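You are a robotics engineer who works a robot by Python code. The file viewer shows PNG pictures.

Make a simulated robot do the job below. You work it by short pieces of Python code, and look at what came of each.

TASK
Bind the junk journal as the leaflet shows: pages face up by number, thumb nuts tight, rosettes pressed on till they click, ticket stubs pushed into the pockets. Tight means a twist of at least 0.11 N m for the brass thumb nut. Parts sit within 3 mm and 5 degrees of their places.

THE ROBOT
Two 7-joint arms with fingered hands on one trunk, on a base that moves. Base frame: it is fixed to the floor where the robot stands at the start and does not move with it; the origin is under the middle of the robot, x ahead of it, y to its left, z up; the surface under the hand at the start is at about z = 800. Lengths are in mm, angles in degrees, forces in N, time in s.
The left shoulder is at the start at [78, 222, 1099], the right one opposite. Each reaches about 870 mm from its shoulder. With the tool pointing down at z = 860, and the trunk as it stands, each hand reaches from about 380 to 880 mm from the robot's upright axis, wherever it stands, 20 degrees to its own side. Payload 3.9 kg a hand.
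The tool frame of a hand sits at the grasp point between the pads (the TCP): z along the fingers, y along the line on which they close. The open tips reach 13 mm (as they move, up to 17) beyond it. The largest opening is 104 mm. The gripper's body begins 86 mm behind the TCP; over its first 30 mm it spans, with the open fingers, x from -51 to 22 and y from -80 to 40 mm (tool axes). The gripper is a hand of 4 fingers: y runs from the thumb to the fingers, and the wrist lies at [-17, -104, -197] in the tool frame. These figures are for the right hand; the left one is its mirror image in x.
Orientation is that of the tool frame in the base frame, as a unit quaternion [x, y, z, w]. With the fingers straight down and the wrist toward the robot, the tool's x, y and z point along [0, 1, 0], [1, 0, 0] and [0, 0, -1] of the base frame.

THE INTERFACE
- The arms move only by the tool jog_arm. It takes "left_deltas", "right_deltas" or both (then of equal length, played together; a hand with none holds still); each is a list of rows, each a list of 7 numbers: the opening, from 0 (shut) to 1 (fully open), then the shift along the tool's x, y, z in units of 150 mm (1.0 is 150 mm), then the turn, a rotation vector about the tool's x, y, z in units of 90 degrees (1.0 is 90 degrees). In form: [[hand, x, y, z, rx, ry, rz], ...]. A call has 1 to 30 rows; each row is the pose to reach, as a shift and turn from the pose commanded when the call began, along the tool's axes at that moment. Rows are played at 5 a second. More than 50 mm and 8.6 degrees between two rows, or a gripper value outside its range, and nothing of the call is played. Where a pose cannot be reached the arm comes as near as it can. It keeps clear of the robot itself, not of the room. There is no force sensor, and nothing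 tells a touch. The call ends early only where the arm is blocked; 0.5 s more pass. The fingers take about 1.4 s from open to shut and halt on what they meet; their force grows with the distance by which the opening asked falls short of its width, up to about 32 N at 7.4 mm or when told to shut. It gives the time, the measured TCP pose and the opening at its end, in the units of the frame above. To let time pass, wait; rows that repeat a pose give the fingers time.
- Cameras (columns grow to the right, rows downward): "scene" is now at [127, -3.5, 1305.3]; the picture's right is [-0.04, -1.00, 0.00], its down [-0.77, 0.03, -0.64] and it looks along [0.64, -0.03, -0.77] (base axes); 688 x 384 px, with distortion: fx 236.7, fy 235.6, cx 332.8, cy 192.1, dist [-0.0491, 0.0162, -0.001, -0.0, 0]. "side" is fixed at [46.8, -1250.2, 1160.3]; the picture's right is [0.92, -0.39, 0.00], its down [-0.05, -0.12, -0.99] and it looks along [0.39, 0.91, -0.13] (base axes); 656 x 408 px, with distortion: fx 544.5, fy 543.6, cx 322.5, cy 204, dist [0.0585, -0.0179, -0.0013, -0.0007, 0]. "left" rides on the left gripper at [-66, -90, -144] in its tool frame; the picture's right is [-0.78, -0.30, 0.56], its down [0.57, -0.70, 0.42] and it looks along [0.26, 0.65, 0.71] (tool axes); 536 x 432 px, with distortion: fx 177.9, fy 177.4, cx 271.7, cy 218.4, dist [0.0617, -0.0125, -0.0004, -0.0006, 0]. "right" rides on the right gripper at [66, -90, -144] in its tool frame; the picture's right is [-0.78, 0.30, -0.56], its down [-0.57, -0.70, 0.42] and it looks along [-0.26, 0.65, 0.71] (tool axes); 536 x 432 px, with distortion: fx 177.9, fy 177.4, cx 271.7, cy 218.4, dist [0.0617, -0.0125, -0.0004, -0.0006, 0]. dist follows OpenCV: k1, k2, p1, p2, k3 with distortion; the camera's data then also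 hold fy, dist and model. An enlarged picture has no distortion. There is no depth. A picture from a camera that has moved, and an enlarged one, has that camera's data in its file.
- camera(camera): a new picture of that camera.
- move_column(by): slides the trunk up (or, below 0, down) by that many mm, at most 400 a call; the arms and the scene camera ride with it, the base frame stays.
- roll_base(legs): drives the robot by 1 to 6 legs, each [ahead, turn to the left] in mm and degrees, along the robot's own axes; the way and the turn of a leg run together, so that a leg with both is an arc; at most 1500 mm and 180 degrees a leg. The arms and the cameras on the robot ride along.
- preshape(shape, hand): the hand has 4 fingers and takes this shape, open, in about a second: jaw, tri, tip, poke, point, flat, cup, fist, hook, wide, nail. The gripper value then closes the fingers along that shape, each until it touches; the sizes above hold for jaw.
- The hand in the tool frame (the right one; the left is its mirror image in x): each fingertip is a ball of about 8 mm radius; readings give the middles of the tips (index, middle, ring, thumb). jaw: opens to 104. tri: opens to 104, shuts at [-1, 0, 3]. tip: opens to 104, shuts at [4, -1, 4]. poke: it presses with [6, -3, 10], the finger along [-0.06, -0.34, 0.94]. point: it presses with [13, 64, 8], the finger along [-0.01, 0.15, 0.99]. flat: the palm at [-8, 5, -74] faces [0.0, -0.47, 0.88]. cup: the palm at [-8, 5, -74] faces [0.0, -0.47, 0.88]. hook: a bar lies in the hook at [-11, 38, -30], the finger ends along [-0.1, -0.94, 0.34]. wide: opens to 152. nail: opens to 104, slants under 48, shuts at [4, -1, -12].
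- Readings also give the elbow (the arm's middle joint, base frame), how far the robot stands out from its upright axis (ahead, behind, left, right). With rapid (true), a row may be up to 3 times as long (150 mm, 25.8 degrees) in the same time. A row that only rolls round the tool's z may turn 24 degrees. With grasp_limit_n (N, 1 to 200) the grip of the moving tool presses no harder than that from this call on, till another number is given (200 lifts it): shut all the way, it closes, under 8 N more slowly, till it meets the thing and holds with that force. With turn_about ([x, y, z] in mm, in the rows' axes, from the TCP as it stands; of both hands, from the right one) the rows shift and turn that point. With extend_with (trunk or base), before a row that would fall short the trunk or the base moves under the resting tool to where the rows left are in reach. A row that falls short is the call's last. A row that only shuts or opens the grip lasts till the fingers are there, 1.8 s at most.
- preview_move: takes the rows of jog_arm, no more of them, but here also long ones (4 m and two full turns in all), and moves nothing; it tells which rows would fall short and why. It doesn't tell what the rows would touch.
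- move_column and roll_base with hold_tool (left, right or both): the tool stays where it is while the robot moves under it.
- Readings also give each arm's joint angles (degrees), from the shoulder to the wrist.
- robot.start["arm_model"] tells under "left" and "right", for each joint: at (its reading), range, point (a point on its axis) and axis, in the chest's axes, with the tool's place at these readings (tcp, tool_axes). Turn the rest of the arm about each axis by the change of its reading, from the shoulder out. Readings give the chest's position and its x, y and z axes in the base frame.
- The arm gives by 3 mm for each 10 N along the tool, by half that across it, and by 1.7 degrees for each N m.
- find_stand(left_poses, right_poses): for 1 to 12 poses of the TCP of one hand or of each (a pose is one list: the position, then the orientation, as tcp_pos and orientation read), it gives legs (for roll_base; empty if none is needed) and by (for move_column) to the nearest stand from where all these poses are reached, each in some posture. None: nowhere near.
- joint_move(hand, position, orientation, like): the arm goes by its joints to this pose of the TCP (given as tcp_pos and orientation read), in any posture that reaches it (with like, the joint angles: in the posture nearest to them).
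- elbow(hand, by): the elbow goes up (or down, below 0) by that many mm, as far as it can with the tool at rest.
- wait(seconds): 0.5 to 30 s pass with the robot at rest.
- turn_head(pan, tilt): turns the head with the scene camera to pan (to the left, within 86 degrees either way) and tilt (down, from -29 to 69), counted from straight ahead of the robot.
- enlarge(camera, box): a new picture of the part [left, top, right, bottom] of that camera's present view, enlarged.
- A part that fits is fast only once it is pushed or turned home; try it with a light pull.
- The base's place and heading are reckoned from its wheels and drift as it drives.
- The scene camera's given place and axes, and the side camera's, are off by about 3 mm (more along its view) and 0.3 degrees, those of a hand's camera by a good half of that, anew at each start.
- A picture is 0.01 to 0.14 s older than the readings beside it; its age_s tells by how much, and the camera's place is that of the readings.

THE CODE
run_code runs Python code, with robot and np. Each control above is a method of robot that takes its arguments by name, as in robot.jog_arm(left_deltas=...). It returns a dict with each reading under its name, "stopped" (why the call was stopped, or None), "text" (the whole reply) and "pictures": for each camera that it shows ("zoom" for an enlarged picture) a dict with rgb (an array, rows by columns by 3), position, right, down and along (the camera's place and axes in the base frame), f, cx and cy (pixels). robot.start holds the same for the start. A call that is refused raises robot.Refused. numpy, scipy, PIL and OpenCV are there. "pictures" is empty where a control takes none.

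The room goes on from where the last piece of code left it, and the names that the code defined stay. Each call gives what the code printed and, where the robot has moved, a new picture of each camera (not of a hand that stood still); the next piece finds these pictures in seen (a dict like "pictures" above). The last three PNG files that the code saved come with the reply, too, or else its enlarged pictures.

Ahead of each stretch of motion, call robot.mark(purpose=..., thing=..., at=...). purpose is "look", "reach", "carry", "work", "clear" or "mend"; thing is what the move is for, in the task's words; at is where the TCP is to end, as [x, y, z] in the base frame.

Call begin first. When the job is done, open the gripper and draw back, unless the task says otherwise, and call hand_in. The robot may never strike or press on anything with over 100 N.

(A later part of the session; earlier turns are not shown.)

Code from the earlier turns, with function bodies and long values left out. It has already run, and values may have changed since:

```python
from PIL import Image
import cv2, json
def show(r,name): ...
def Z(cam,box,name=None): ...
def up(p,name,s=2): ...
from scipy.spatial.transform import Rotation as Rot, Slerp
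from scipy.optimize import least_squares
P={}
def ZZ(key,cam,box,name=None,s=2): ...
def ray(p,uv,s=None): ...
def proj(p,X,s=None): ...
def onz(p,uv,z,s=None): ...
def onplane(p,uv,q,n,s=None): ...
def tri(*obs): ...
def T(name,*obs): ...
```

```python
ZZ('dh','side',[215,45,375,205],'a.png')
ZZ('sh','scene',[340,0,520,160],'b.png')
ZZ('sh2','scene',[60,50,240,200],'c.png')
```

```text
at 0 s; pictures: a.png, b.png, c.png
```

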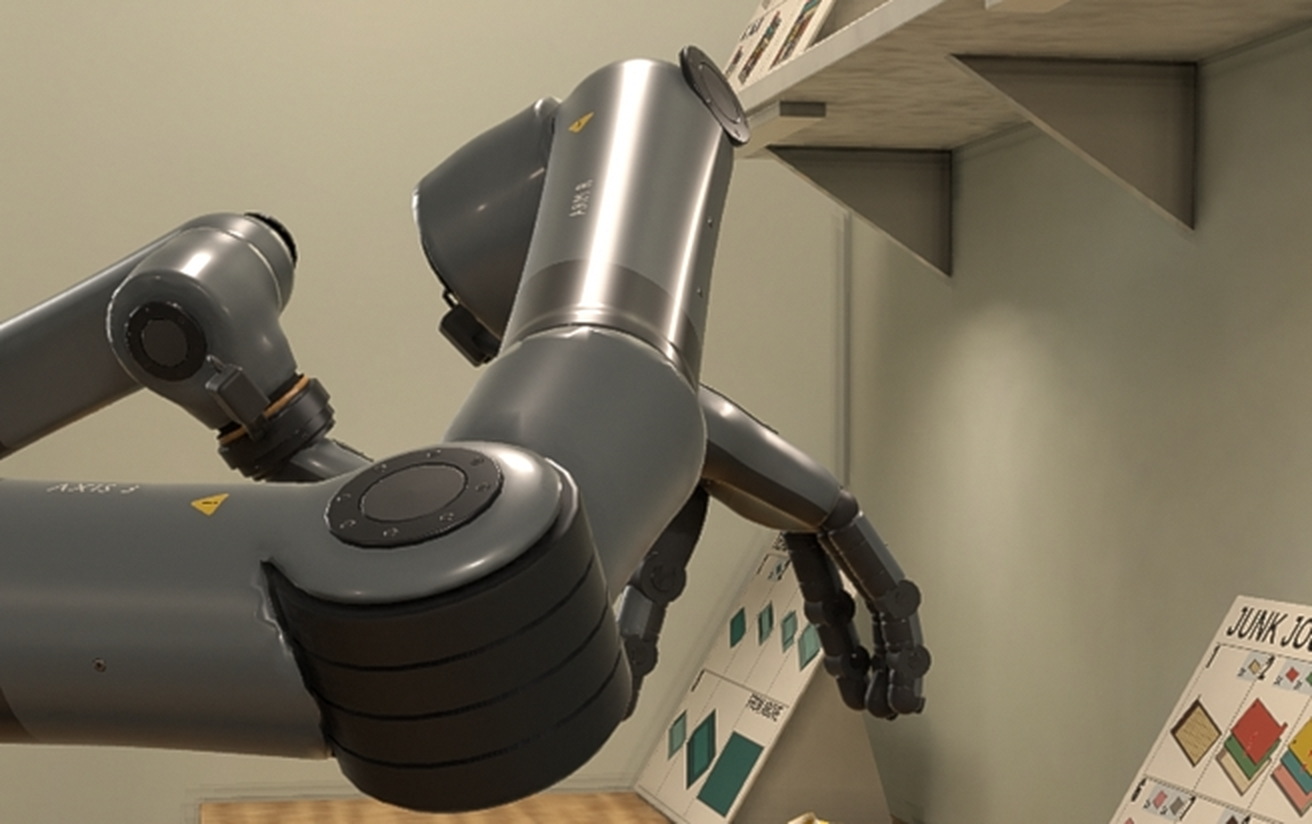

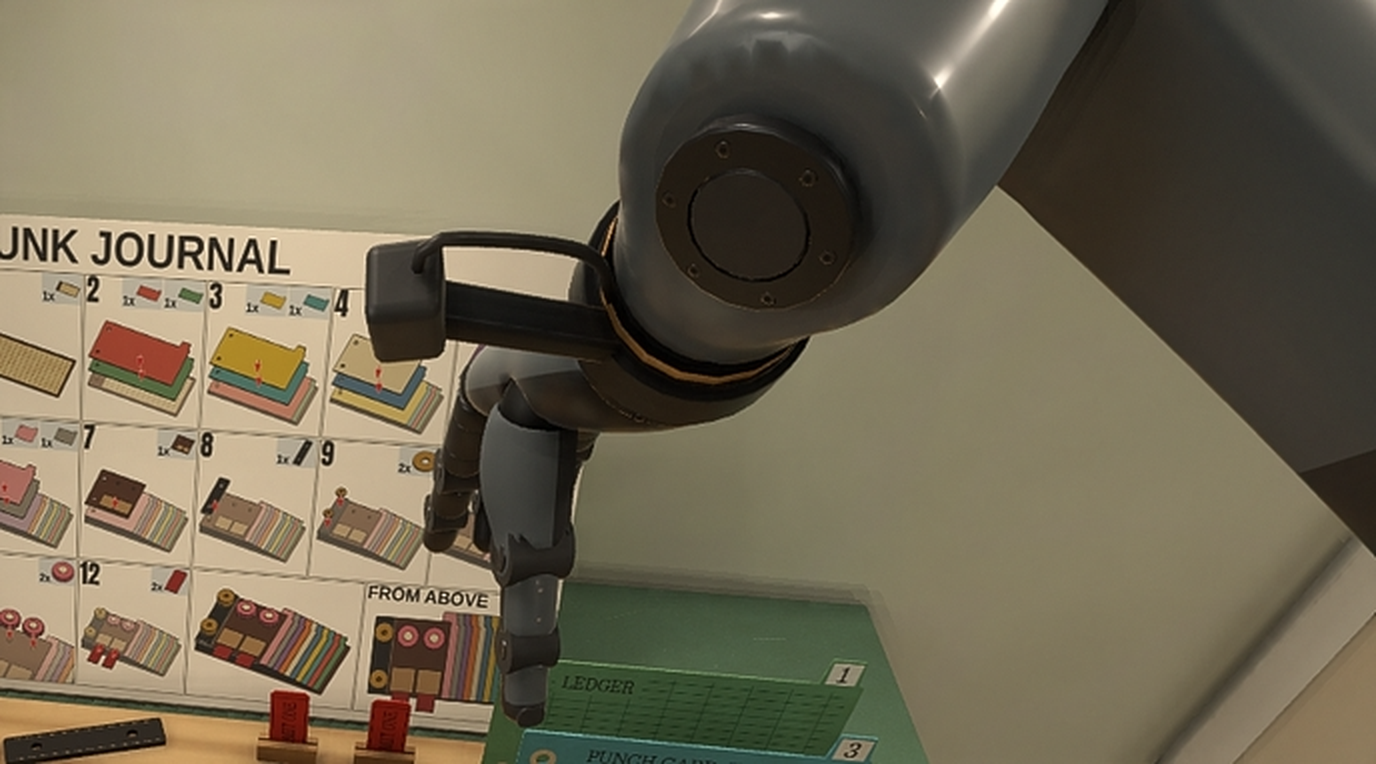

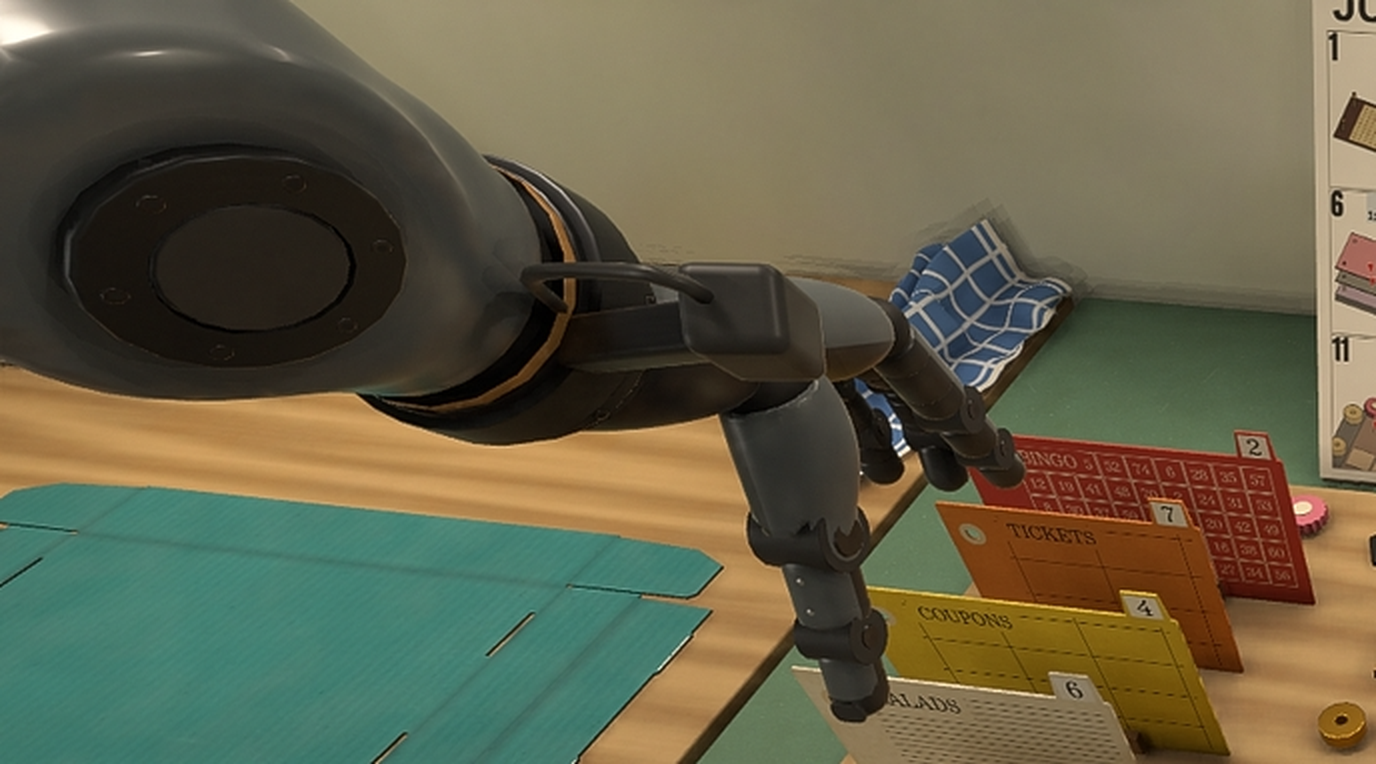

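```python
ZZ('l3','left',[405,185,536,315],'a.png')
ZZ('r2','right',[0,225,160,432],'b.png')
ZZ('d3','side',[215,235,324,303],'c.png')
```

```text
at 0 s; pictures: a.png, b.png, c.png
```

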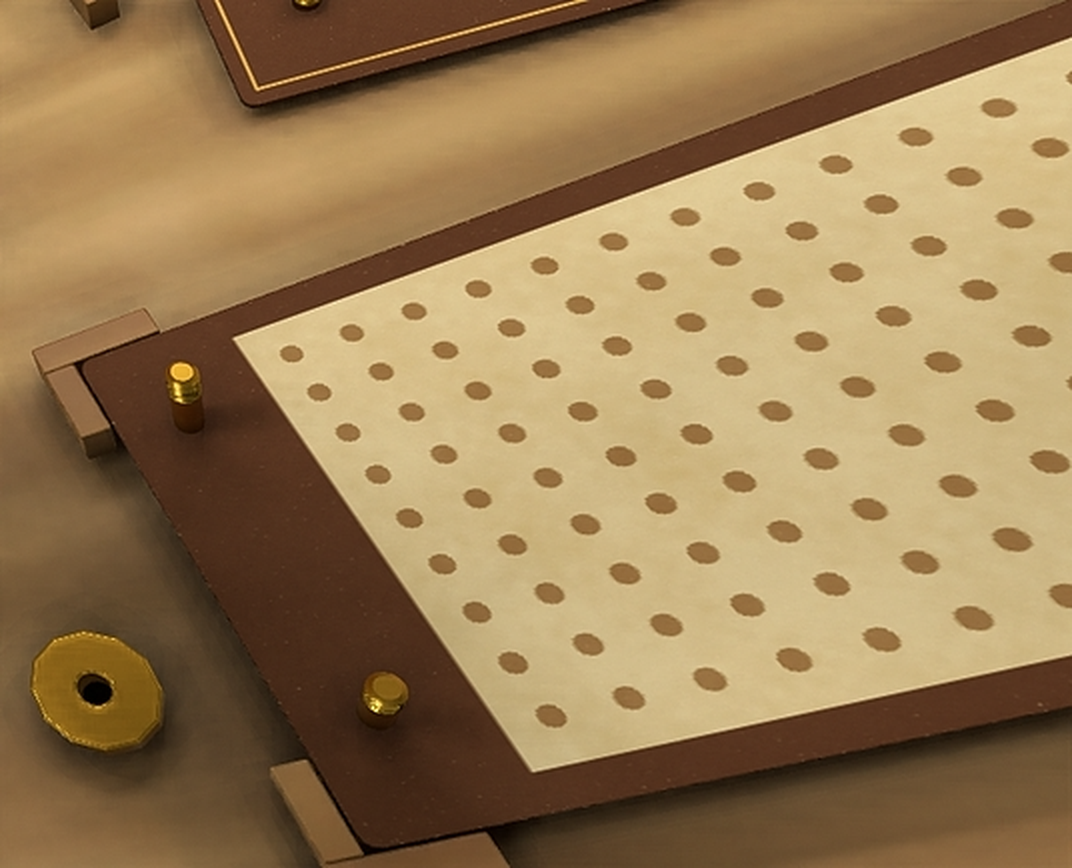

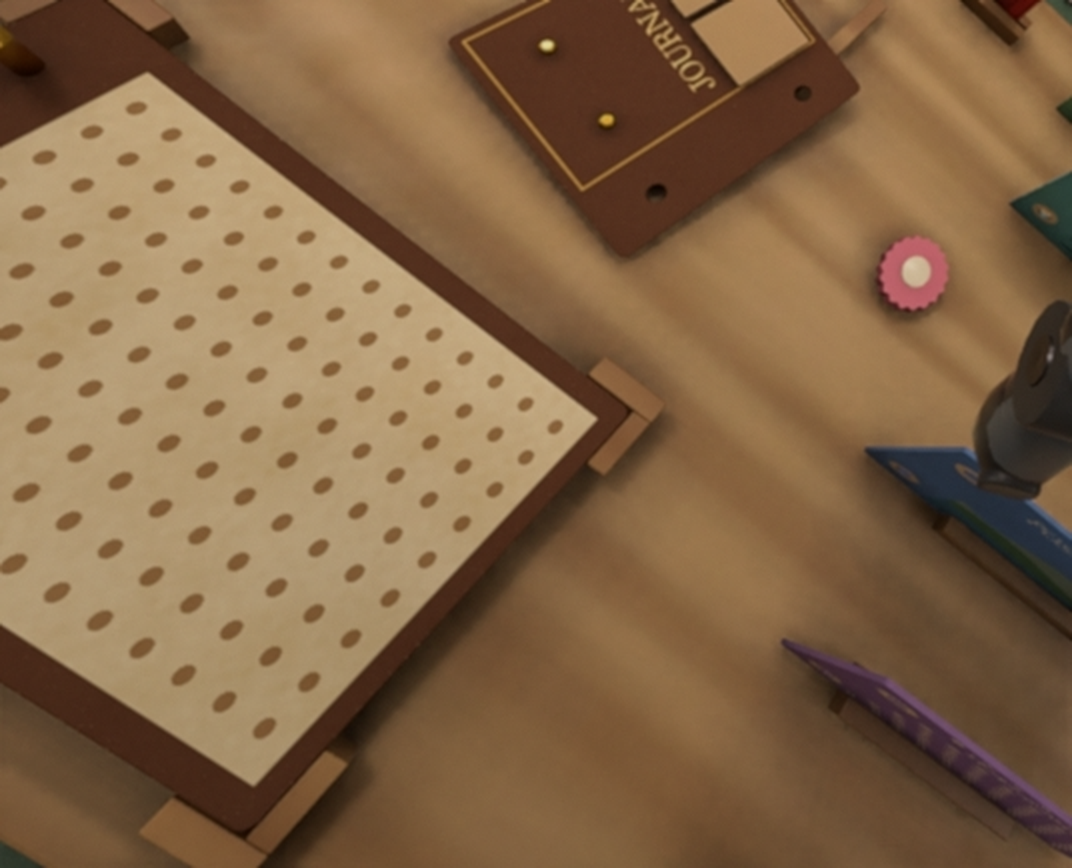

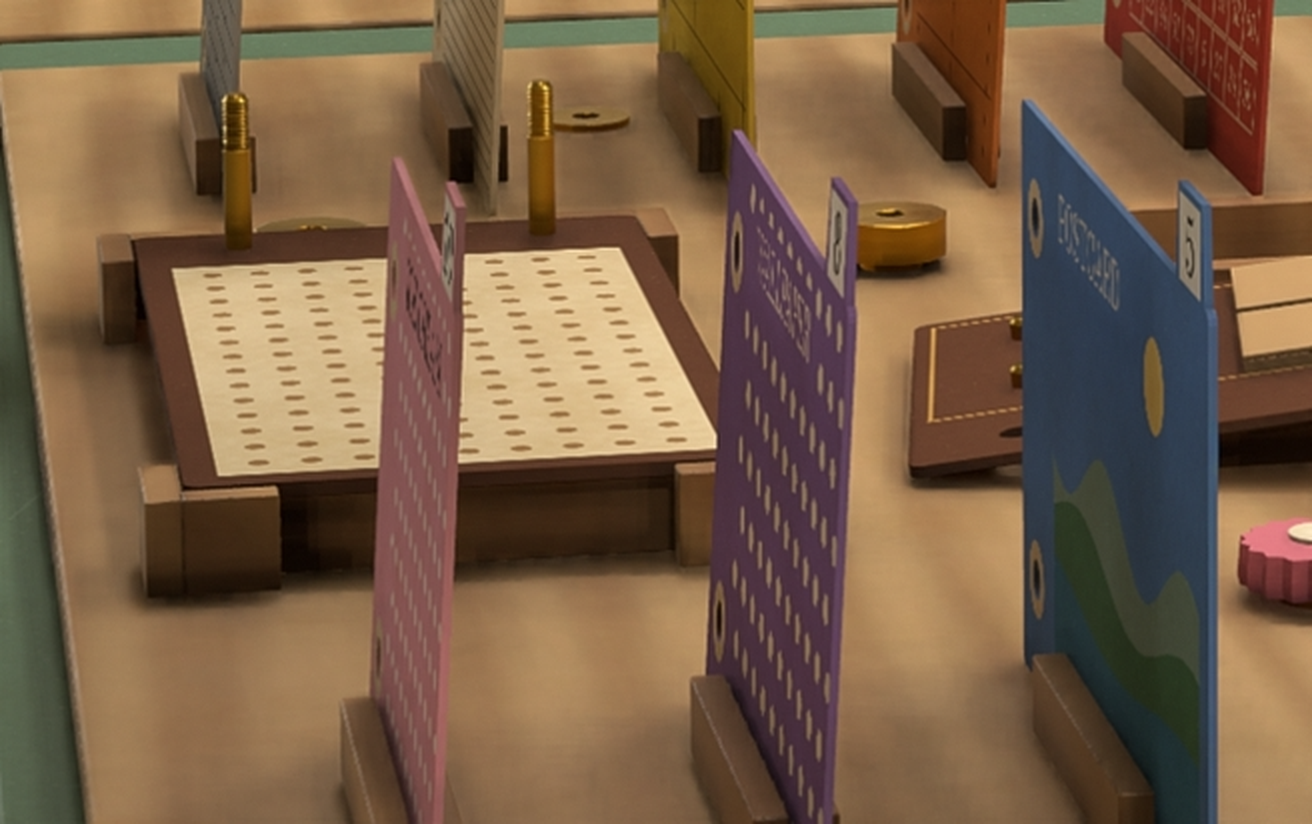

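```python
from scipy import ndimage as ndi
def dots(key,seed):
    p=P[key]; g=p['rgb'].astype(float)[...,1]
    ij=np.array([s[0] for s in seed],float); uv=(np.array([s[1] for s in seed],float)+.5)/2-.5
    H,_=cv2.findHomography(ij,uv); out={}
    for it in range(2):
        out={}
        for i in range(14):
            for j in range(9):
                f=lambda a,b: cv2.perspectiveTransform(np.array([[[a,b]]],float),H)[0,0]
                # sample patch in grid coords
                aa,bb=np.meshgrid(np.linspace(-.42,.42,35),np.linspace(-.42,.42,35))
                q=cv2.perspectiveTransform(np.stack([aa+i,bb+j],-1).reshape(1,-1,2),H)[0]
                if q[:,0].min()<1 or q[:,1].min()<1 or q[:,0].max()>g.shape[1]-2 or q[:,1].max()>g.shape[0]-2: continue
                v=ndi.map_coordinates(g,[q[:,1],q[:,0]],order=1).reshape(35,35)
                edge=np.r_[v[0],v[-1],v[:,0],v[:,-1]]; bg=np.median(edge)
                if edge.min()<bg*0.8 or v.min()>bg*.85: continue
                w=np.clip(bg*.93-v,0,None)
                a=(w*aa).sum()/w.sum(); b=(w*bb).sum()/w.sum()
                out[(i,j)]=f(i+a,j+b)
        H,_=cv2.findHomography(np.array(list(out.keys()),float),np.array(list(out.values())))
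    res=cv2.perspectiveTransform(np.array([list(out.keys())],float),H)[0]-np.array(list(out.values()))
    print(key,len(out),res.std(0))
    return {k:(v+.5)*2-.5 for k,v in out.items()}
D={}
D['s1']=dots('s1',[((0,0),(563,197)),((13,0),(1163,271)),((0,8),(475,475)),((13,8),(1134,564))])
D['l3']=dots('l3',[((0,0),(291,354)),((10,0),(998,107)),((0,8),(551,716)),((5,8),(973,618))])
D['r2']=dots('r2',[((0,0),(136,108)),((13,0),(555,426)),((13,8),(264,727)),((7,8),(13,564))])
D['d3']=dots('d3',[((0,8),(212,274)),((0,0),(588,256)),((13,8),(258,462)),((13,0),(677,440))])
```

```text
s1 126 [0.03 0.03]
l3 74 [0.05 0.04]
r2 96 [0.04 0.03]
d3 94 [0.48 0.07]
at 0 s; pictures: none, as the robot has not moved
```

```python
def corr(p,c):
    q=dict(p); M=np.stack([p['right'],p['down'],p['along']],1)
    U,_,Vt=np.linalg.svd(M); M=U@Vt
    M2=M@Rot.from_rotvec(np.radians(c[3:6])).as_matrix()
    q['position']=p['position']+M@c[:3]; q['right'],q['down'],q['along']=M2.T
    return q
pts={'pF':[('s1',(440,131)),('l1',(419,191)),('d3',(539,83))],
'pN':[('s1',(354,363)),('l1',(649,546)),('d3',(235,96))],
'nutB':[('s2',(194,541)),('l2',(237,769)),('r1',(86,378)),('d3',(890,213))],
'nutA':[('s1',(239,358)),('l1',(319,548))],
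'ch1':[('s2',(886,443)),('l2',(798,308)),('r1',(635,619)),('d1',(918,455))],
'ch2':[('s2',(820,631)),('l2',(920,491)),('r1',(483,722))],
'sh1':[('s2',(316,204)),('l2',(68,493)),('r1',(455,224))],
'sh2':[('s2',(515,177)),('l2',(192,377)),('r1',(590,298))],
'rosR':[('s2',(1197,550)),('r1',(752,804)),('d1',(908,533))],
'rosL':[('s2',(119,133)),('r1',(366,90)),('d1',(1014,310))],
'tealtl':[('s4',(457,124)),('r1',(964,677)),('d2',(509,187))],
'tealbr':[('s4',(764,301)),('d2',(697,719))],
'tealh1':[('s4',(479,155)),('d2',(518,255)),('r1',(961,711))],
'tealh2':[('s4',(452,246)),('d2',(516,476)),('r1',(886,744))],
'redbr':[('s3',(1001,285)),('r1',(262,201)),('d1',(877,353))],
'greytl':[('s3',(333,482)),('d1',(327,97))],
'orangetl':[('s3',(563,168)),('d1',(695,84))],
'pinkbr':[('s4',(790,719)),('d1',(440,755))],
'pinktl':[('s4',(567,548)),('d1',(422,338))],
}
cams=['scene','side','left','right']
names=list(pts)
def unpack(x):
    C={c:x[6*i:6*i+6] for i,c in enumerate(cams)}; b=x[24:30]; X=x[30:].reshape(-1,3); return C,b,X
def gridpt(b,ij):
    ij=np.array(ij,float); a=np.radians(b[3]); u=np.array([np.sin(a),-np.cos(a),0]); v=np.array([np.cos(a),np.sin(a),0])
    return b[:3]+ij[:,:1]*b[4]*u-ij[:,1:]*b[5]*v
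def resid(x,verbose=False):
    C,b,X=unpack(x); Q={k:corr(p,C[p['cam']]) for k,p in P.items()}; r=[]
    for k,d in D.items():
        e=proj(Q[k],gridpt(b,list(d)))-np.array(list(d.values()))
        if verbose: print(k,e.mean(0),e.std(0))
        r.append(e.ravel()/(1.5 if k=='d3' else 0.5))
    for n,x3 in zip(names,X):
        e=np.array([proj(Q[k],x3)-uv for k,uv in pts[n]])
        if verbose: print(n,x3,e.ravel())
        r.append(e.ravel()/1.2)
    for c in cams:
        s=np.array([2.5,2.5,4,.25,.25,.25]) if c in('scene','side') else np.array([1.5,1.5,2.3,.2,.2,.2])
        r.append(C[c]/s)
    return np.concatenate(r)
x0=np.r_[np.zeros(24),[455,85,830,-10.5,12,11],np.concatenate([tri(*pts[n])[0] for n in names])]
sol=least_squares(resid,x0,loss='soft_l1'); resid(sol.x,True); C,bd,X=unpack(sol.x); print(C,bd)
cov=np.linalg.inv(sol.jac.T@sol.jac); print(np.sqrt(np.diag(cov))[:30])
```

```text
s1 [-0. -0.] [0.06 0.06]
l3 [-0.  0.] [0.1  0.08]
r2 [0.   0.01] [0.11 0.1 ]
d3 [-0.09  0.02] [0.97 0.13]
pF [450.5  110.34 864.81] [-0.19  0.1   0.24  0.41  0.78 -0.21]
pN [385.84 122.81 864.83] [ 0.43  0.4  -0.16  0.33  0.51 -0.38]
nutB [537.59 127.34 824.36] [ 0.28  1.19 -0.8  -0.88 -0.17  0.21  0.04 -0.22]
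nutA [412.42 163.21 824.5 ] [-0.15  0.12  0.06 -0.15]
ch1 [563.07 -70.68 828.63] [-0.27  0.13  0.18  0.08  0.14 -0.06  0.27 -0.12]
ch2 [501.93 -47.4  819.52] [-0.06  0.15 -0.16 -0.3  -0.08  0.28]
sh1 [689.2  104.98 816.12] [ 0.47  0.22 -0.29 -0.11 -0.28 -0.27]
sh2 [700.17  39.92 815.77] [-0.01  0.32  0.05 -0.16  0.09 -0.39]
rosR [ 522.21 -154.96  824.26] [-0.34  0.8   0.97 -0.13  0.14 -0.4 ]
rosL [717.62 171.56 824.9 ] [-0.36  0.23  0.85 -0.02 -0.32 -0.13]
tealtl [ 576.21 -185.13  915.53] [ 2.1  -0.17 -0.92 -0.51 -0.06  0.01]
tealbr [ 541.46 -365.69  813.51] [-0.03  0.31  0.1  -0.1 ]
tealh1 [ 572.79 -198.05  897.77] [-0.25 -0.17 -0.47  0.36  0.8  -0.29]
tealh2 [ 572.93 -198.14  831.04] [-0.21  0.74  0.01 -0.12  0.43 -0.19]
redbr [642.13 156.96 813.78] [ 0.17 -1.77 -0.06 -0.02 -0.64  0.73]
greytl [441.19 356.76 915.35] [-0.    0.03  0.03 -0.02]
orangetl [619.37 331.74 915.16] [-0.05  0.5   0.35 -0.4 ]
pinkbr [ 312.18 -288.26  813.55] [ 0.03 -0.45 -0.28  0.14]
pinktl [ 340.53 -173.45  914.53] [-0.02  0.21  0.15 -0.1 ]
{'scene': array([-0.17,  0.66, -3.75,  0.15, -0.13, -0.01]), 'side': array([-1.27,  0.6 , -0.65, -0.28,  0.06, -0.07]), 'left': array([ 0.06, -1.78, -2.81, -0.04, -0.05, -0.12]), 'right': array([-1.26, -0.44,  3.64,  0.07,  0.03, -0.01])} [452.75  84.92 831.17 -10.77  11.99   9.99]
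[1.26 1.31 2.17 0.06 0.08 0.07 2.24 1.81 3.8  0.04 0.1  0.05 1.15 1.56 2.16 0.07 0.08 0.08 1.42 1.1  2.1  0.08 0.1  0.09 1.85 1.32 2.07 0.1  0.04 0.03]
at 0 s; pictures: none, as the robot has not moved
```

```python
PRAW=dict(P); CC={k:v.copy() for k,v in C.items()}
for k in PRAW: P[k]=corr(PRAW[k],CC[PRAW[k]['cam']])
def ZZ(key,cam,box,name=None,s=2):
    p=dict(Z(cam,box)); p['cam']=cam; p['s']=s; PRAW[key]=p; P[key]=corr(p,CC[cam])
    if name: up(p,name,s)
    return P[key]
def CAM(key,cam,name=None,s=2):
    p=dict(robot.camera(camera=cam)['pictures'][cam]); p['cam']=cam; p['s']=s; PRAW[key]=p; P[key]=corr(p,CC[cam])
    if name: up(p,name,s)
    return P[key]
ya=np.radians(-10.8); U=np.array([np.sin(ya),-np.cos(ya),0]); V=np.array([np.cos(ya),np.sin(ya),0]); W=np.array([0,0,1.])
pF=X[names.index('pF')].copy(); pN=X[names.index('pN')].copy()
O=(pF+pN)/2; O[2]=0
JM=np.stack([U,V,W],1)
def J(x): return (np.asarray(x)-O)@JM
def B(j): return O+np.asarray(j,float)@JM.T
print(np.linalg.det(JM))
for n,x3 in zip(names,X): print(n,J(x3))
def TJ(name,*obs):
    x,e=tri(*obs); print(name,'J',J(x),'B',x,e); return J(x)
zt=813.3
for n,k,uv in [('green bl','s4',(405,190)),('teal bl','s4',(422,266)),('teal br','s4',(764,301)),('blue bl','s4',(443,444)),('purple bl','s4',(477,555)),('pink bl','s4',(505,683)),('pink br','s4',(790,719)),('red br','s3',(1001,285)),('orange br','s3',(918,364)),('yellow br','s3',(903,461)),('cream br','s3',(834,564)),('grey br','s3',(746,679)),('green br','d2',(931,716)),('blue br','d2',(232,741)),('purple br','d1',(644,751))]:
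    print(n,J(onz(k,uv,zt)))
for n,k,uv in [('green tr','s4',(838,75)),('teal tl','s4',(457,124)),('teal tr','s4',(847,160)),('blue tl','s4',(490,309)),('blue tr','s4',(891,352)),('purple tl','s4',(531,413)),('purple tr','s4',(888,456)),('pink tl','s4',(567,548)),('pink tr','s4',(912,592)),('red tr','s3',(965,118)),('orange tl','s3',(563,168)),('orange tr','s3',(870,197)),('yellow tr','s3',(843,305)),('cream tl','s3',(395,359)),('cream tr','s3',(765,402)),('grey tl','s3',(333,482)),('grey tr','s3',(654,522))]:
    print(n,J(onz(k,uv,915.3)))
for n,k,uv in [('board NL','s1',(299,514)),('board FR','s1',(1227,231)),('board NR','s1',(1196,634)),('board FL','s1',(440,137))]:
    print(n,J(onz(k,uv,831)))
ZZ('t1','scene',[385,140,500,204],'a.png')
ZZ('t2','scene',[395,200,510,264],'b.png')
ZZ('t3','scene',[150,180,265,244],'c.png')
```

```text
1.0
pF [  0.06  32.93 864.81]
pN [ -0.06 -32.93 864.83]
nutB [-32.96 115.29 824.36]
nutA [-44.73 -14.39 824.5 ]
ch1 [156.79 177.42 828.63]
ch2 [145.37 113.   819.52]
sh1 [-39.4  268.41 816.12]
sh2 [ 22.45 291.37 815.77]
rosR [247.23 153.08 824.26]
rosL [-110.12  283.84  824.9 ]
tealtl [266.74 211.78 915.53]
tealbr [450.62 211.47 813.51]
tealh1 [280.08 210.84 897.77]
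tealh2 [280.14 210.99 831.04]
redbr [-81.64 212.43 813.78]
greytl [-240.24  -22.4   915.35]
orangetl [-249.06  157.32  915.16]
pinkbr [417.52 -28.25 813.55]
pinktl [299.44 -21.92 914.53]
green bl [258.   271.67 813.3 ]
teal bl [267.36 211.32 813.3 ]
teal br [450.8 211.9 813.3]
blue bl [276.52  91.69 813.3 ]
purple bl [290.76  31.4  813.3 ]
pink bl [300.26 -29.57 813.3 ]
pink br [417.59 -28.33 813.3 ]
red br [-81.56 211.6  813.3 ]
orange br [-105.13  151.34  813.3 ]
yellow br [-90.63  91.16 813.3 ]
cream br [-100.17   31.2   813.3 ]
grey br [-114.07  -28.57  813.3 ]
green br [460.64 271.22 813.3 ]
blue br [441.3   91.54 813.3 ]
purple br [426.04  31.83 813.3 ]
green tr [460.03 278.62 915.3 ]
teal tl [265.77 211.78 915.3 ]
teal tr [449.64 212.08 915.3 ]
blue tl [276.45  91.55 915.3 ]
blue tr [440.33  91.58 915.3 ]
purple tl [290.19  38.05 915.3 ]
purple tr [425.94  37.11 915.3 ]
pink tl [299.2  -22.31 915.3 ]
pink tr [419.63 -22.67 915.3 ]
red tr [-80.54 218.91 915.3 ]
orange tl [-249.07  157.5   915.3 ]
orange tr [-103.84  158.44  915.3 ]
yellow tr [-89.79  92.27 915.3 ]
cream tl [-254.36   37.75  915.3 ]
cream tr [-99.36  37.54 915.3 ]
grey tl [-240.3   -22.36  915.3 ]
grey tr [-114.85  -22.3   915.3 ]
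board NL [-13.36 -55.51 831.  ]
board FR [195.58  54.45 831.  ]
board NR [195.92 -54.38 831.  ]
board FL [-12.51  53.92 831.  ]
at 0 s; pictures: a.png, b.png, c.png
```

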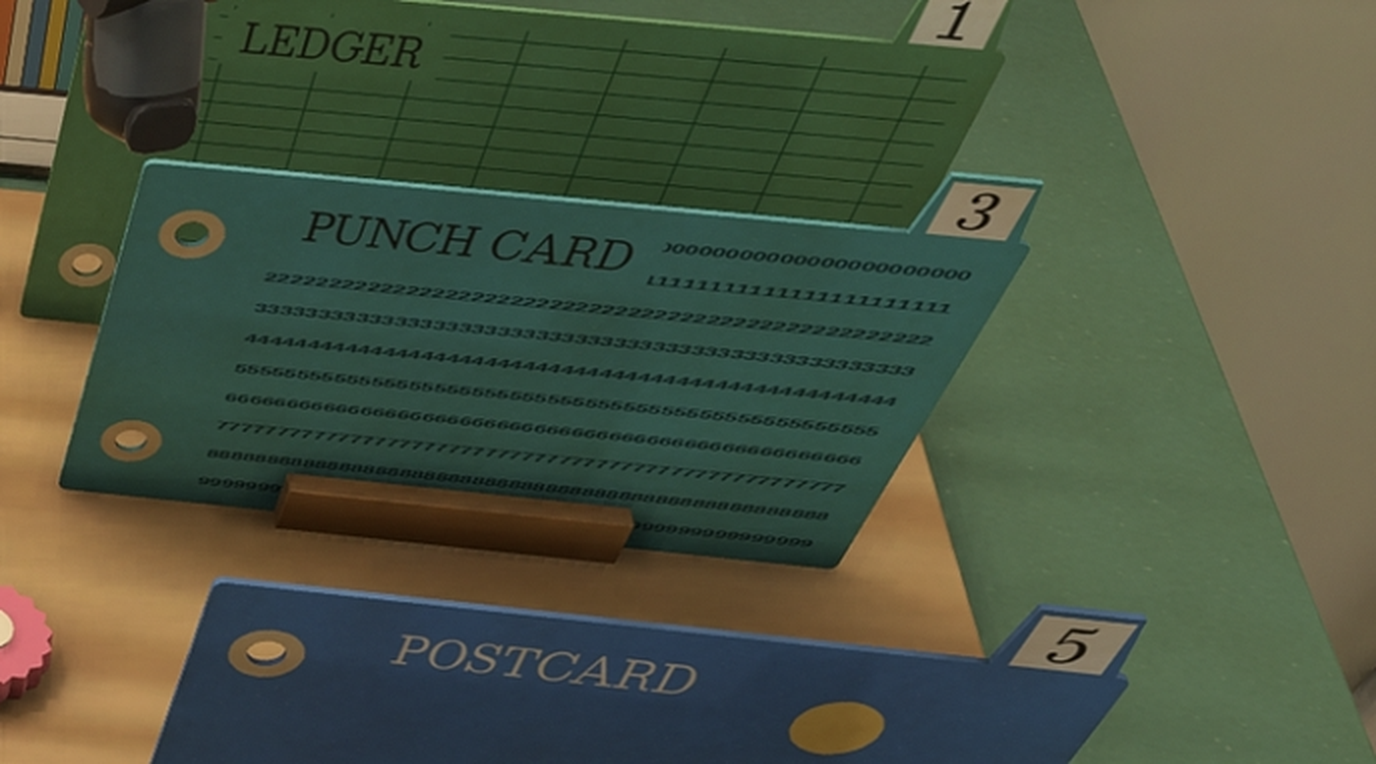

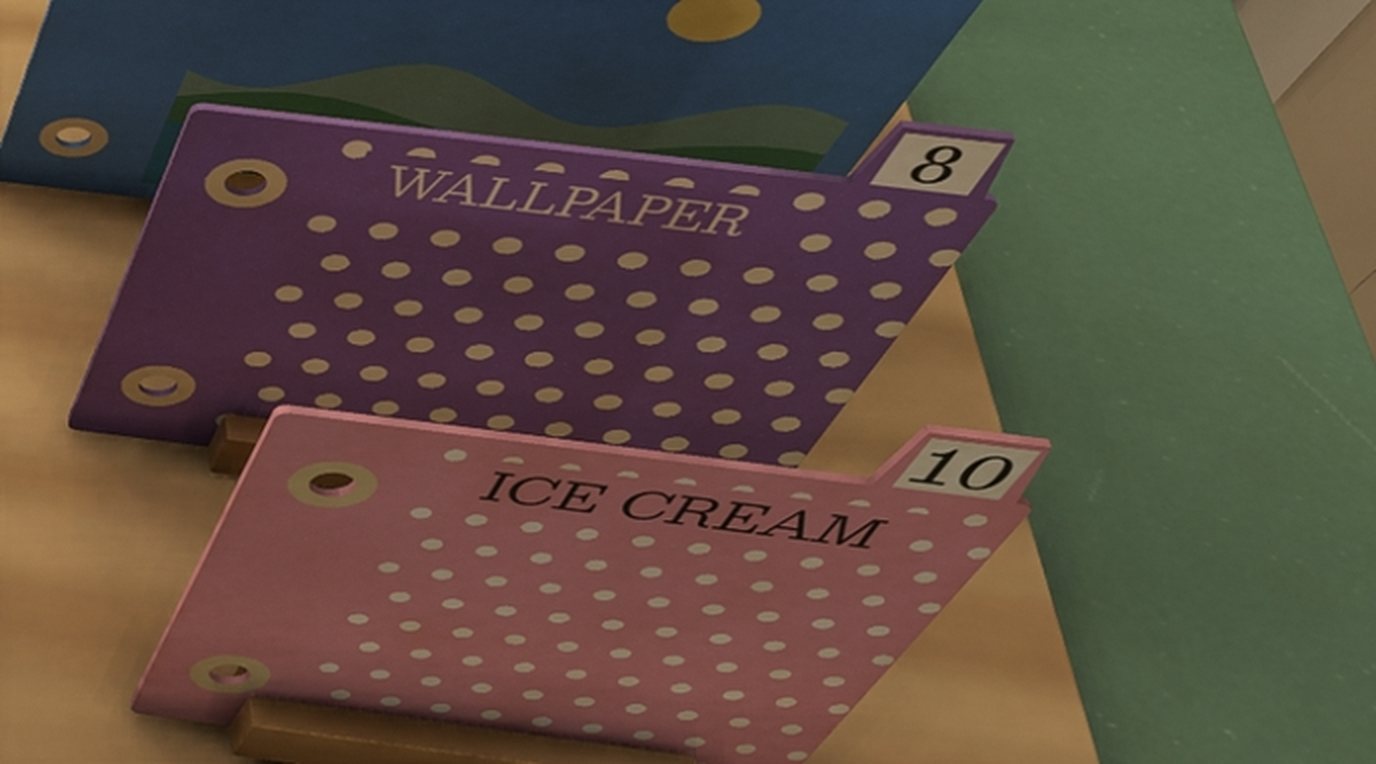

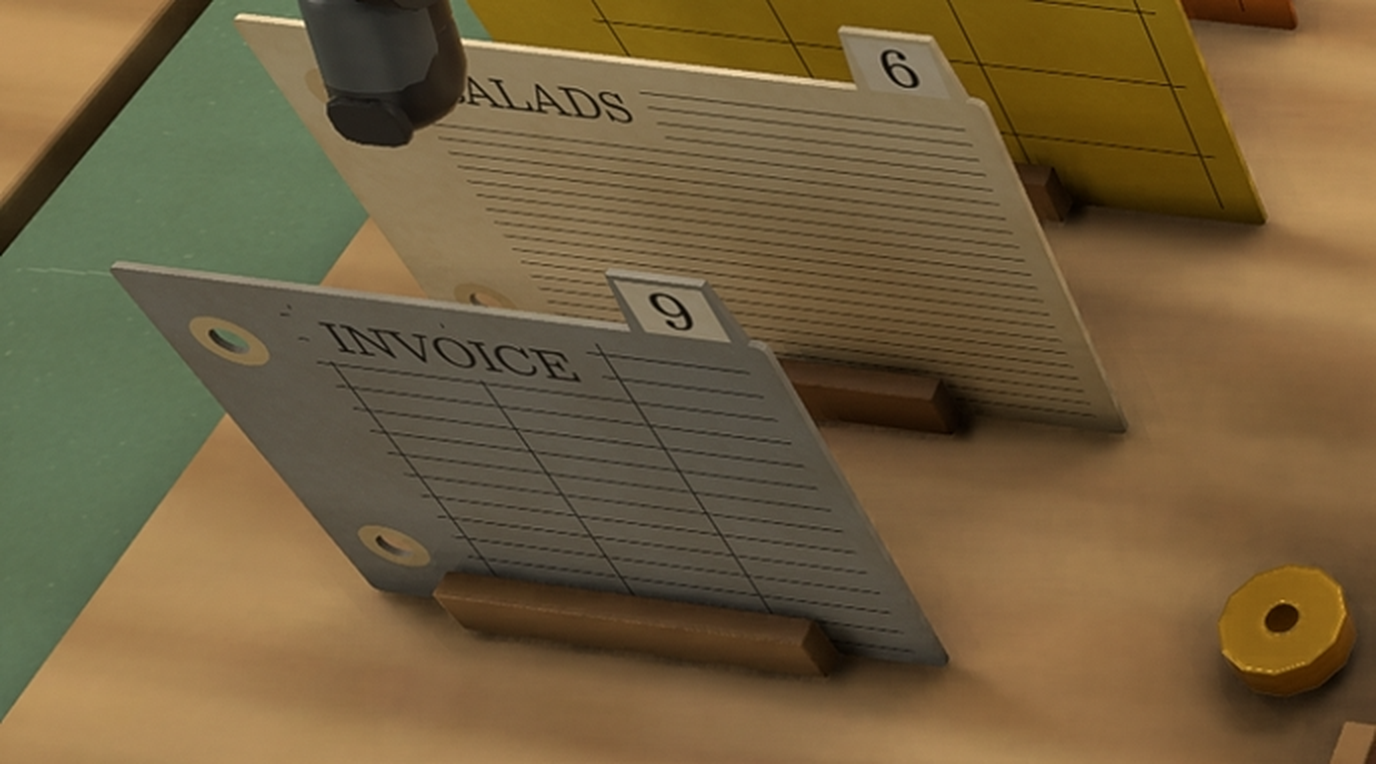

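```python
from PIL import ImageDraw
def rect(key,o,ex,ey,xr,yr,ppm=10,grid=5,label=True):
    p=P[key] if isinstance(key,str) else key
    xs=np.arange(xr[0],xr[1],1/ppm); ys=np.arange(yr[1],yr[0],-1/ppm)
    xx,yy=np.meshgrid(xs,ys); Xw=np.asarray(o)+xx[...,None]*np.asarray(ex)+yy[...,None]*np.asarray(ey)
    uv=proj(p,Xw,1).astype(np.float32)
    im=cv2.remap(p['rgb'],uv[...,0],uv[...,1],cv2.INTER_CUBIC)
    if grid:
        im=Image.fromarray(im); d=ImageDraw.Draw(im,'RGBA')
        for g in np.arange(np.ceil(xr[0]/grid)*grid,xr[1],grid):
            u=(g-xr[0])*ppm; d.line([u,0,u,im.height],fill=(0,255,255,70)); d.text((u+2,0),'%g'%g,fill=(255,255,255,255))
        for g in np.arange(np.ceil(yr[0]/grid)*grid,yr[1],grid):
            v=(yr[1]-g)*ppm; d.line([0,v,im.width,v],fill=(0,255,255,70)); d.text((0,v+1),'%g'%g,fill=(255,255,255,255))
        im=np.array(im)
    return im
def mosaic(ims,name,cols=None):
    cols=cols or len(ims); h=max(i.shape[0] for i in ims)+4; w=max(i.shape[1] for i in ims)+4; rows=-(-len(ims)//cols)
    M=np.zeros((h*rows,w*cols,3),np.uint8)
    for n,i in enumerate(ims): M[n//cols*h:n//cols*h+i.shape[0],n%cols*w:n%cols*w+i.shape[1]]=i
    Image.fromarray(M).save(name)
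ims=[rect('t1',B([280,211,897.5]),U,W,(-16,16),(-12,20),14,2),rect('t2',B([303.5,36,897.5]),U,W,(-16,16),(-12,20),14,2),
 rect('d3',B([0,33,831]),V,W,(-16,16),(-2,36),12,2),rect('l1',B([0,-33,864.8]),U,V,(-16,16),(-16,16),14,2),rect('l1',B([-44.7,-14.4,824.5]),U,V,(-18,18),(-18,18),12,2),rect('d3',B([-33,115.3,813]),V,W,(-18,18),(-8,18),12,2)]
mosaic(ims,'a.png',3)
```

```text
at 0 s; pictures: a.png
```

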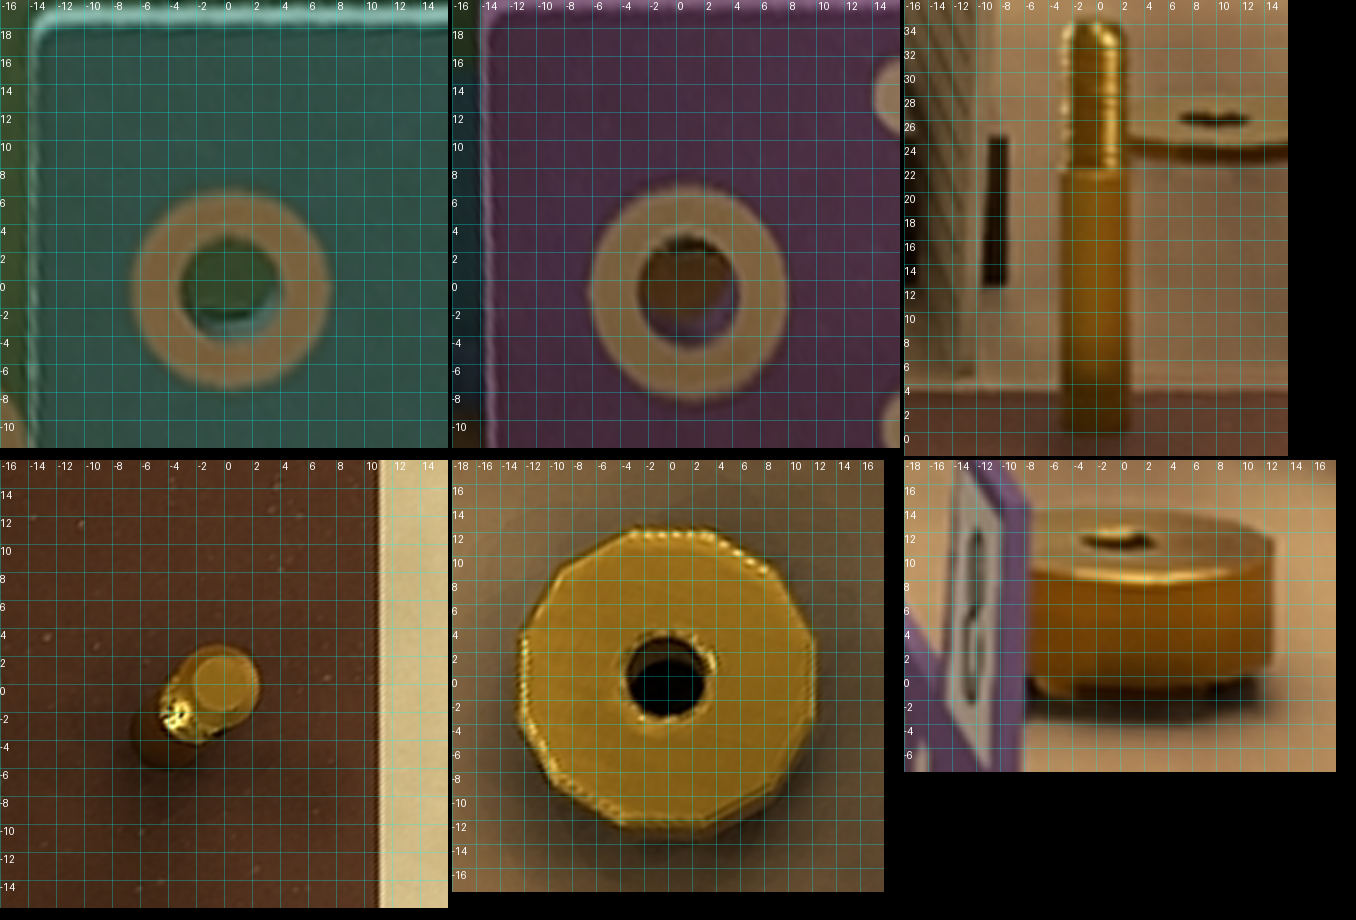

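```python
AM=robot.start['arm_model']; ST=dict(robot.start)
def fk(h,q,full=False):
    m=AM[h]; R=np.eye(3); t=np.zeros(3); ps=[]; ax=[]
    for i in range(7):
        a=np.array(m['axis'][i]); a=a/np.linalg.norm(a); p=np.array(m['point'][i])
        ps.append(R@p+t); ax.append(R@a)
        Ri=Rot.from_rotvec(a*np.radians(q[i]-m['at'][i])).as_matrix()
        t=t+R@(p-Ri@p); R=R@Ri
    x=R@np.array(m['tcp'])+t; Rt=R@np.array(m['tool_axes']).T
    return (x,Rt,np.array(ps),np.array(ax)) if full else (x,Rt)
def ik(h,x,R,q0,chest=None,it=80,null=0.0):
    chest=np.array(ST['chest position']) if chest is None else np.asarray(chest)
    rg=np.array(AM[h]['range']); q=np.array(q0,float); x=np.asarray(x)-chest; mid=rg.mean(1); hw=(rg[:,1]-rg[:,0])/2
    for k in range(it):
        p,Rt,ps,ax=fk(h,q,True)
        e=np.r_[(x-p)/300,Rot.from_matrix(R@Rt.T).as_rotvec()]
        Jm=np.vstack([np.cross(ax,p-ps).T/300,ax.T])
        Ji=Jm.T@np.linalg.inv(Jm@Jm.T+1e-4*np.eye(6))
        dq=Ji@e
        if null and k<it-10:
            s=(q-mid)/hw; dq+=(np.eye(7)-Ji@Jm)@(-null*s**5)
        dq*=min(1,0.3/max(1e-9,np.abs(dq).max()))
        q=np.clip(q+np.degrees(dq),rg[:,0],rg[:,1])
        if not null and np.abs(e).max()<1e-4: break
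    p,Rt,ps,ax=fk(h,q,True)
    return q,np.linalg.norm(x-p)+5*np.degrees(Rot.from_matrix(R@Rt.T).magnitude()),np.minimum(q-rg[:,0],rg[:,1]-q).min(),ps[3]+chest
def Rv(axis,deg): return Rot.from_rotvec(np.asarray(axis,float)/np.linalg.norm(axis)*np.radians(deg)).as_matrix()
def Rpick(a):
    a=np.radians(a); z=-U*np.cos(a)-W*np.sin(a); y=V; return np.stack([np.cross(y,z),y,z],1)
def Rlay(a,tilt): return Rv(V,-tilt)@Rv(U,-90)@Rpick(a)
print(JM.T@Rlay(60,12))
def track(h,poses,q0,chest=None,n=6):
    q=np.array(q0,float); out=[]; x0,R0=fk(h,q); x0=x0+(np.array(ST['chest position']) if chest is None else chest)
    for x,R in poses:
        sl=Slerp([0,1],Rot.from_matrix([R0,R])); worst=0; mm=999
        for s in np.linspace(0,1,n+1)[1:]:
            q,e,m,el=ik(h,x0+(x-x0)*s,sl(s).as_matrix(),q,chest,it=25,null=0.3); worst=max(worst,e); mm=min(mm,m)
        out.append((q.copy(),worst,mm,el)); x0,R0=x,R
    return out
qr=ST['right_joint angles']
for a in (45,60,75,90):
  for dz in (0,100):
    ch=np.array(ST['chest position'])+[0,0,dz]
    print('a',a,'dz',dz)
    seq=[(B([420,278,900]),Rpick(a)),(B([150,35,900]),Rlay(a,12)),(B([-115,218,900]),Rpick(a)),(B([140,35,900]),Rlay(a,12)),(B([-145,-22,900]),Rpick(a)),(B([80,35,880]),Rlay(a,12)),(B([385,-22,900]),Rpick(a)),(B([70,35,880]),Rlay(a,12))]
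    for q,e,m,el in track('right',seq,qr,ch): print('  ',q.round(),round(e,1),round(m),el.round())
```

```text
[[-0.85  0.21 -0.49]
 [ 0.5  -0.   -0.87]
 [-0.18 -0.98 -0.1 ]]
a 45 dz 0
   [  11.   61.    0.   81.  -82.   54. -169.] 0.0 3 [ 145. -472.  966.]
   [ 61.  63. -70.  94. -52.  80. -86.] 0.0 25 [ 286. -429. 1067.]
   [  94.   27.  -90.   72. -125.   33.  -62.] 0.0 39 [ 380. -229. 1144.]
   [ 66.  63. -76.  94. -48.  77. -87.] 0.0 38 [ 295. -423. 1083.]
   [ 116.   15.  -96.  102. -134.   58.  -16.] 0.0 30 [ 349. -137. 1231.]
   [ 68.  52. -78.  87. -50.  74. -84.] 0.0 39 [ 326. -381. 1064.]
   [  97.  147. -140.  144.  -64.   34. -172.] 169.9 0 [ -75. -453. 1147.]
   [ 67.  50. -77.  86. -51.  74. -83.] 11.0 0 [ 330. -374. 1060.]
a 45 dz 100
   [   9.   48.    1.   73.  -87.   52. -172.] 51.5 0 [ 142. -435. 1012.]
   [ 50.  55. -69.  86. -60.  78. -93.] 0.0 16 [ 282. -414. 1110.]
   [  84.   20.  -90.   65. -139.   30.  -56.] 0.0 25 [ 379. -213. 1179.]
   [ 56.  55. -76.  86. -56.  74. -94.] 0.0 41 [ 294. -408. 1126.]
   [ 108.    4. -105.   96. -146.   58.   -6.] 0.0 18 [ 353. -101. 1271.]
   [ 58.  45. -79.  78. -56.  71. -91.] 0.0 28 [ 321. -363. 1108.]
   [ 114.  147. -147.  135.  -69.   23. -172.] 124.9 0 [ -58. -464. 1204.]
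   [ 56.  42. -75.  76. -60.  73. -90.] 101.7 0 [ 320. -355. 1096.]
a 60 dz 0
   [  23.   84.  -27.   87.  -75.   41. -162.] 0.0 10 [ 152. -502. 1075.]
   [  73.   56.  -84.   83.  -45.   89. -100.] 0.0 26 [ 324. -390. 1091.]
   [ 100.   21.  -93.   63. -109.   44.  -81.] 0.0 33 [ 377. -192. 1162.]
   [  74.   54.  -85.   82.  -44.   89. -100.] 0.0 26 [ 329. -383. 1092.]
   [ 118.   12.  -94.   93. -116.   61.  -38.] 0.0 35 [ 341. -120. 1237.]
   [ 74.  43. -85.  74. -45.  87. -98.] 0.0 28 [ 353. -336. 1072.]
   [  82.  147. -121.  144.  -71.   21. -172.] 47.6 0 [ -75. -443. 1192.]
   [ 74.  41. -84.  73. -45.  87. -97.] 34.5 0 [ 356. -328. 1068.]
a 60 dz 100
   [  17.   73.  -27.   81.  -81.   36. -169.] 0.0 3 [ 154. -490. 1115.]
   [  62.   48.  -82.   74.  -53.   87. -106.] 0.0 23 [ 323. -373. 1130.]
   [  92.   14.  -98.   57. -118.   37.  -74.] 0.0 37 [ 378. -172. 1210.]
   [  63.   47.  -84.   73.  -52.   86. -106.] 0.0 29 [ 328. -366. 1132.]
   [ 110.    2. -102.   88. -127.   59.  -30.] 0.0 25 [ 347.  -91. 1278.]
   [  64.   35.  -84.   63.  -52.   85. -105.] 0.0 30 [ 346. -314. 1112.]
   [  73.  131. -119.  142. -130.    4. -110.] 0.0 2 [  -5. -476. 1306.]
   [  64.   34.  -83.   62.  -53.   85. -104.] 0.0 4 [ 348. -306. 1109.]
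a 75 dz 0
   [  55.   93.  -62.   91.  -85.   41. -150.] 0.0 22 [ 175. -494. 1144.]
   [  81.   46.  -94.   72.  -41.   99. -114.] 0.0 16 [ 354. -341. 1104.]
   [ 103.   12.  -93.   51. -102.   56.  -96.] 0.0 22 [ 369. -144. 1164.]
   [  81.   45.  -94.   71.  -41.   99. -113.] 0.0 16 [ 357. -333. 1102.]
   [ 120.    6.  -93.   81. -102.   69.  -58.] 0.0 26 [ 329.  -91. 1234.]
   [  80.   33.  -93.   60.  -41.   99. -112.] 0.0 16 [ 373. -280. 1080.]
   [  63.  147.  -85.  144.  -90.   23. -140.] 119.9 0 [ -55. -427. 1251.]
   [  80.   31.  -93.   58.  -40.   99. -112.] 27.2 0 [ 374. -270. 1078.]
a 75 dz 100
   [  52.   86.  -71.   87.  -90.   29. -149.] 0.0 23 [ 194. -490. 1213.]
   [  70.   38.  -92.   61.  -49.   97. -120.] 0.0 18 [ 353. -321. 1141.]
   [  94.    6.  -97.   44. -108.   50.  -92.] 0.0 26 [ 368. -128. 1208.]
   [  70.   37.  -92.   60.  -49.   97. -119.] 0.0 18 [ 355. -313. 1139.]
   [ 110.   -2.  -99.   76. -112.   66.  -52.] 0.0 21 [ 338.  -70. 1271.]
   [  70.   24.  -92.   46.  -49.   97. -119.] 0.0 18 [ 363. -251. 1117.]
   [  58.  129.  -91.  144. -146.   27.  -87.] 138.8 0 [  21. -475. 1329.]
   [  70.   22.  -91.   44.  -49.   98. -119.] 0.0 2 [ 363. -240. 1114.]
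a 90 dz 0
   [  74.   90.  -77.   94. -102.   51. -140.] 0.0 29 [ 201. -482. 1166.]
   [  86.   36. -102.   61.  -40.  109. -127.] 0.0 6 [ 373. -287. 1109.]
   [ 105.   -2.  -94.   30.  -98.   68. -112.] 0.0 12 [ 346.  -80. 1149.]
   [  86.   34. -102.   59.  -40.  109. -127.] 0.0 6 [ 375. -278. 1107.]
   [123.  -3. -95.  66. -92.  78. -75.] 0.0 16 [ 309.  -51. 1224.]
   [  85.   20. -102.   44.  -39.  111. -128.] 0.0 4 [ 379. -215. 1079.]
   [  69.  147.  -73.  144. -102.   44. -123.] 226.5 0 [ -60. -429. 1244.]
   [  85.   18. -102.   41.  -38.  112. -128.] 1.6 0 [ 379. -204. 1076.]
a 90 dz 100
   [  68.   84.  -84.   91. -111.   41. -132.] 0.0 28 [ 223. -475. 1238.]
   [  75.   27. -100.   48.  -49.  107. -133.] 0.0 8 [ 369. -262. 1141.]
   [  94.  -10.  -94.   20. -106.   61. -111.] 0.0 13 [ 334.  -60. 1187.]
   [  75.   25. -100.   46.  -49.  107. -133.] 0.0 8 [ 369. -253. 1139.]
   [ 111.  -10.  -98.   61. -102.   75.  -70.] 0.0 13 [ 318.  -37. 1255.]
   [  73.    7. -101.   21.  -48.  112. -138.] 0.0 3 [ 356. -167. 1107.]
   [  48.  120.  -72.  144. -142.   51.  -88.] 184.4 0 [  64. -486. 1320.]
   [  73.    2. -104.   13.  -46.  114. -140.] 0.0 1 [ 349. -145. 1101.]
at 0 s; pictures: none, as the robot has not moved
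```

```python
PG={1:dict(c='green',l=258.0,L=202.6,v=271.5,lean=3.7),2:dict(c='red',l=-81.5-193.2,L=193.2,v=211.7,lean=3.7),3:dict(c='teal',l=266.8,L=183.8,v=211.3,lean=0),
4:dict(c='yellow',l=-90.4-174.2,L=174.2,v=91.3,lean=0),5:dict(c='blue',l=276.4,L=164.6,v=91.5,lean=0),6:dict(c='cream',l=-254.7,L=155,v=31.3,lean=3.7),
7:dict(c='orange',l=-249.5,L=145.4,v=151.4,lean=3.7),8:dict(c='purple',l=290.4,L=135.8,v=31.5,lean=3.7),9:dict(c='grey',l=-240.4,L=126.2,v=-28.5,lean=3.7),10:dict(c='pink',l=300,L=117,v=-28.7,lean=3.7)}
def best(h,x,R,ch,seeds):
    bq=None
    for s in seeds:
        q,e,m,el=ik(h,x,R,s,ch,it=50,null=0.4)
        sc=m if e<1 else -e
        if bq is None or sc>bq[0]: bq=(sc,q,el)
    return bq
seeds=[qr,[20,80,-30,90,-75,45,-160],[70,110,-70,130,-110,50,-120]]
for dx,dy,dz in [(0,0,0),(0,0,100),(0,0,150),(0,0,200),(-60,0,0),(-60,0,100),(0,100,0),(0,100,100),(-40,60,100)]:
    ch=np.array(ST['chest position'])+[dx,dy,dz]; row=[]
    for n in (1,2,5,8,9,10):
        g=PG[n]; row.append([round(best('right',B([g['l']+g['L']-45,g['v']+5,z]),Rpick(60),ch,seeds)[0]) for z in (900,940)])
    print((dx,dy,dz),row,[round(best('right',B([u,35,880]),Rlay(60,12),ch,seeds)[0]) for u in (60,150)])
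```

```text
(0, 0, 0) [[12, 14], [42, 44], [20, 19], [8, 7], [32, 36], [-38, -49]] [29, 27]
(0, 0, 100) [[5, 8], [35, 38], [24, 23], [15, 12], [23, 27], [5, 2]] [31, 30]
(0, 0, 150) [[-5, 4], [30, 34], [28, 25], [19, 15], [18, 22], [11, 5]] [31, 31]
(0, 0, 200) [[-48, -12], [24, 29], [34, 29], [25, 20], [14, 17], [17, 11]] [30, 31]
(-60, 0, 0) [[8, 10], [33, 35], [27, 28], [18, 17], [34, 37], [6, 5]] [21, 21]
(-60, 0, 100) [[-2, 4], [25, 29], [25, 26], [22, 21], [25, 29], [13, 10]] [21, 23]
(0, 100, 0) [[-34, -19], [51, 55], [3, 7], [3, 7], [33, 33], [-4, 5]] [25, 21]
(0, 100, 100) [[-87, -63], [40, 44], [-36, -13], [-39, -16], [30, 35], [13, -44]] [28, 25]
(-40, 60, 100) [[-60, -36], [42, 45], [5, 8], [8, 10], [34, 39], [14, 7]] [24, 23]
at 0 s; pictures: none, as the robot has not moved
```

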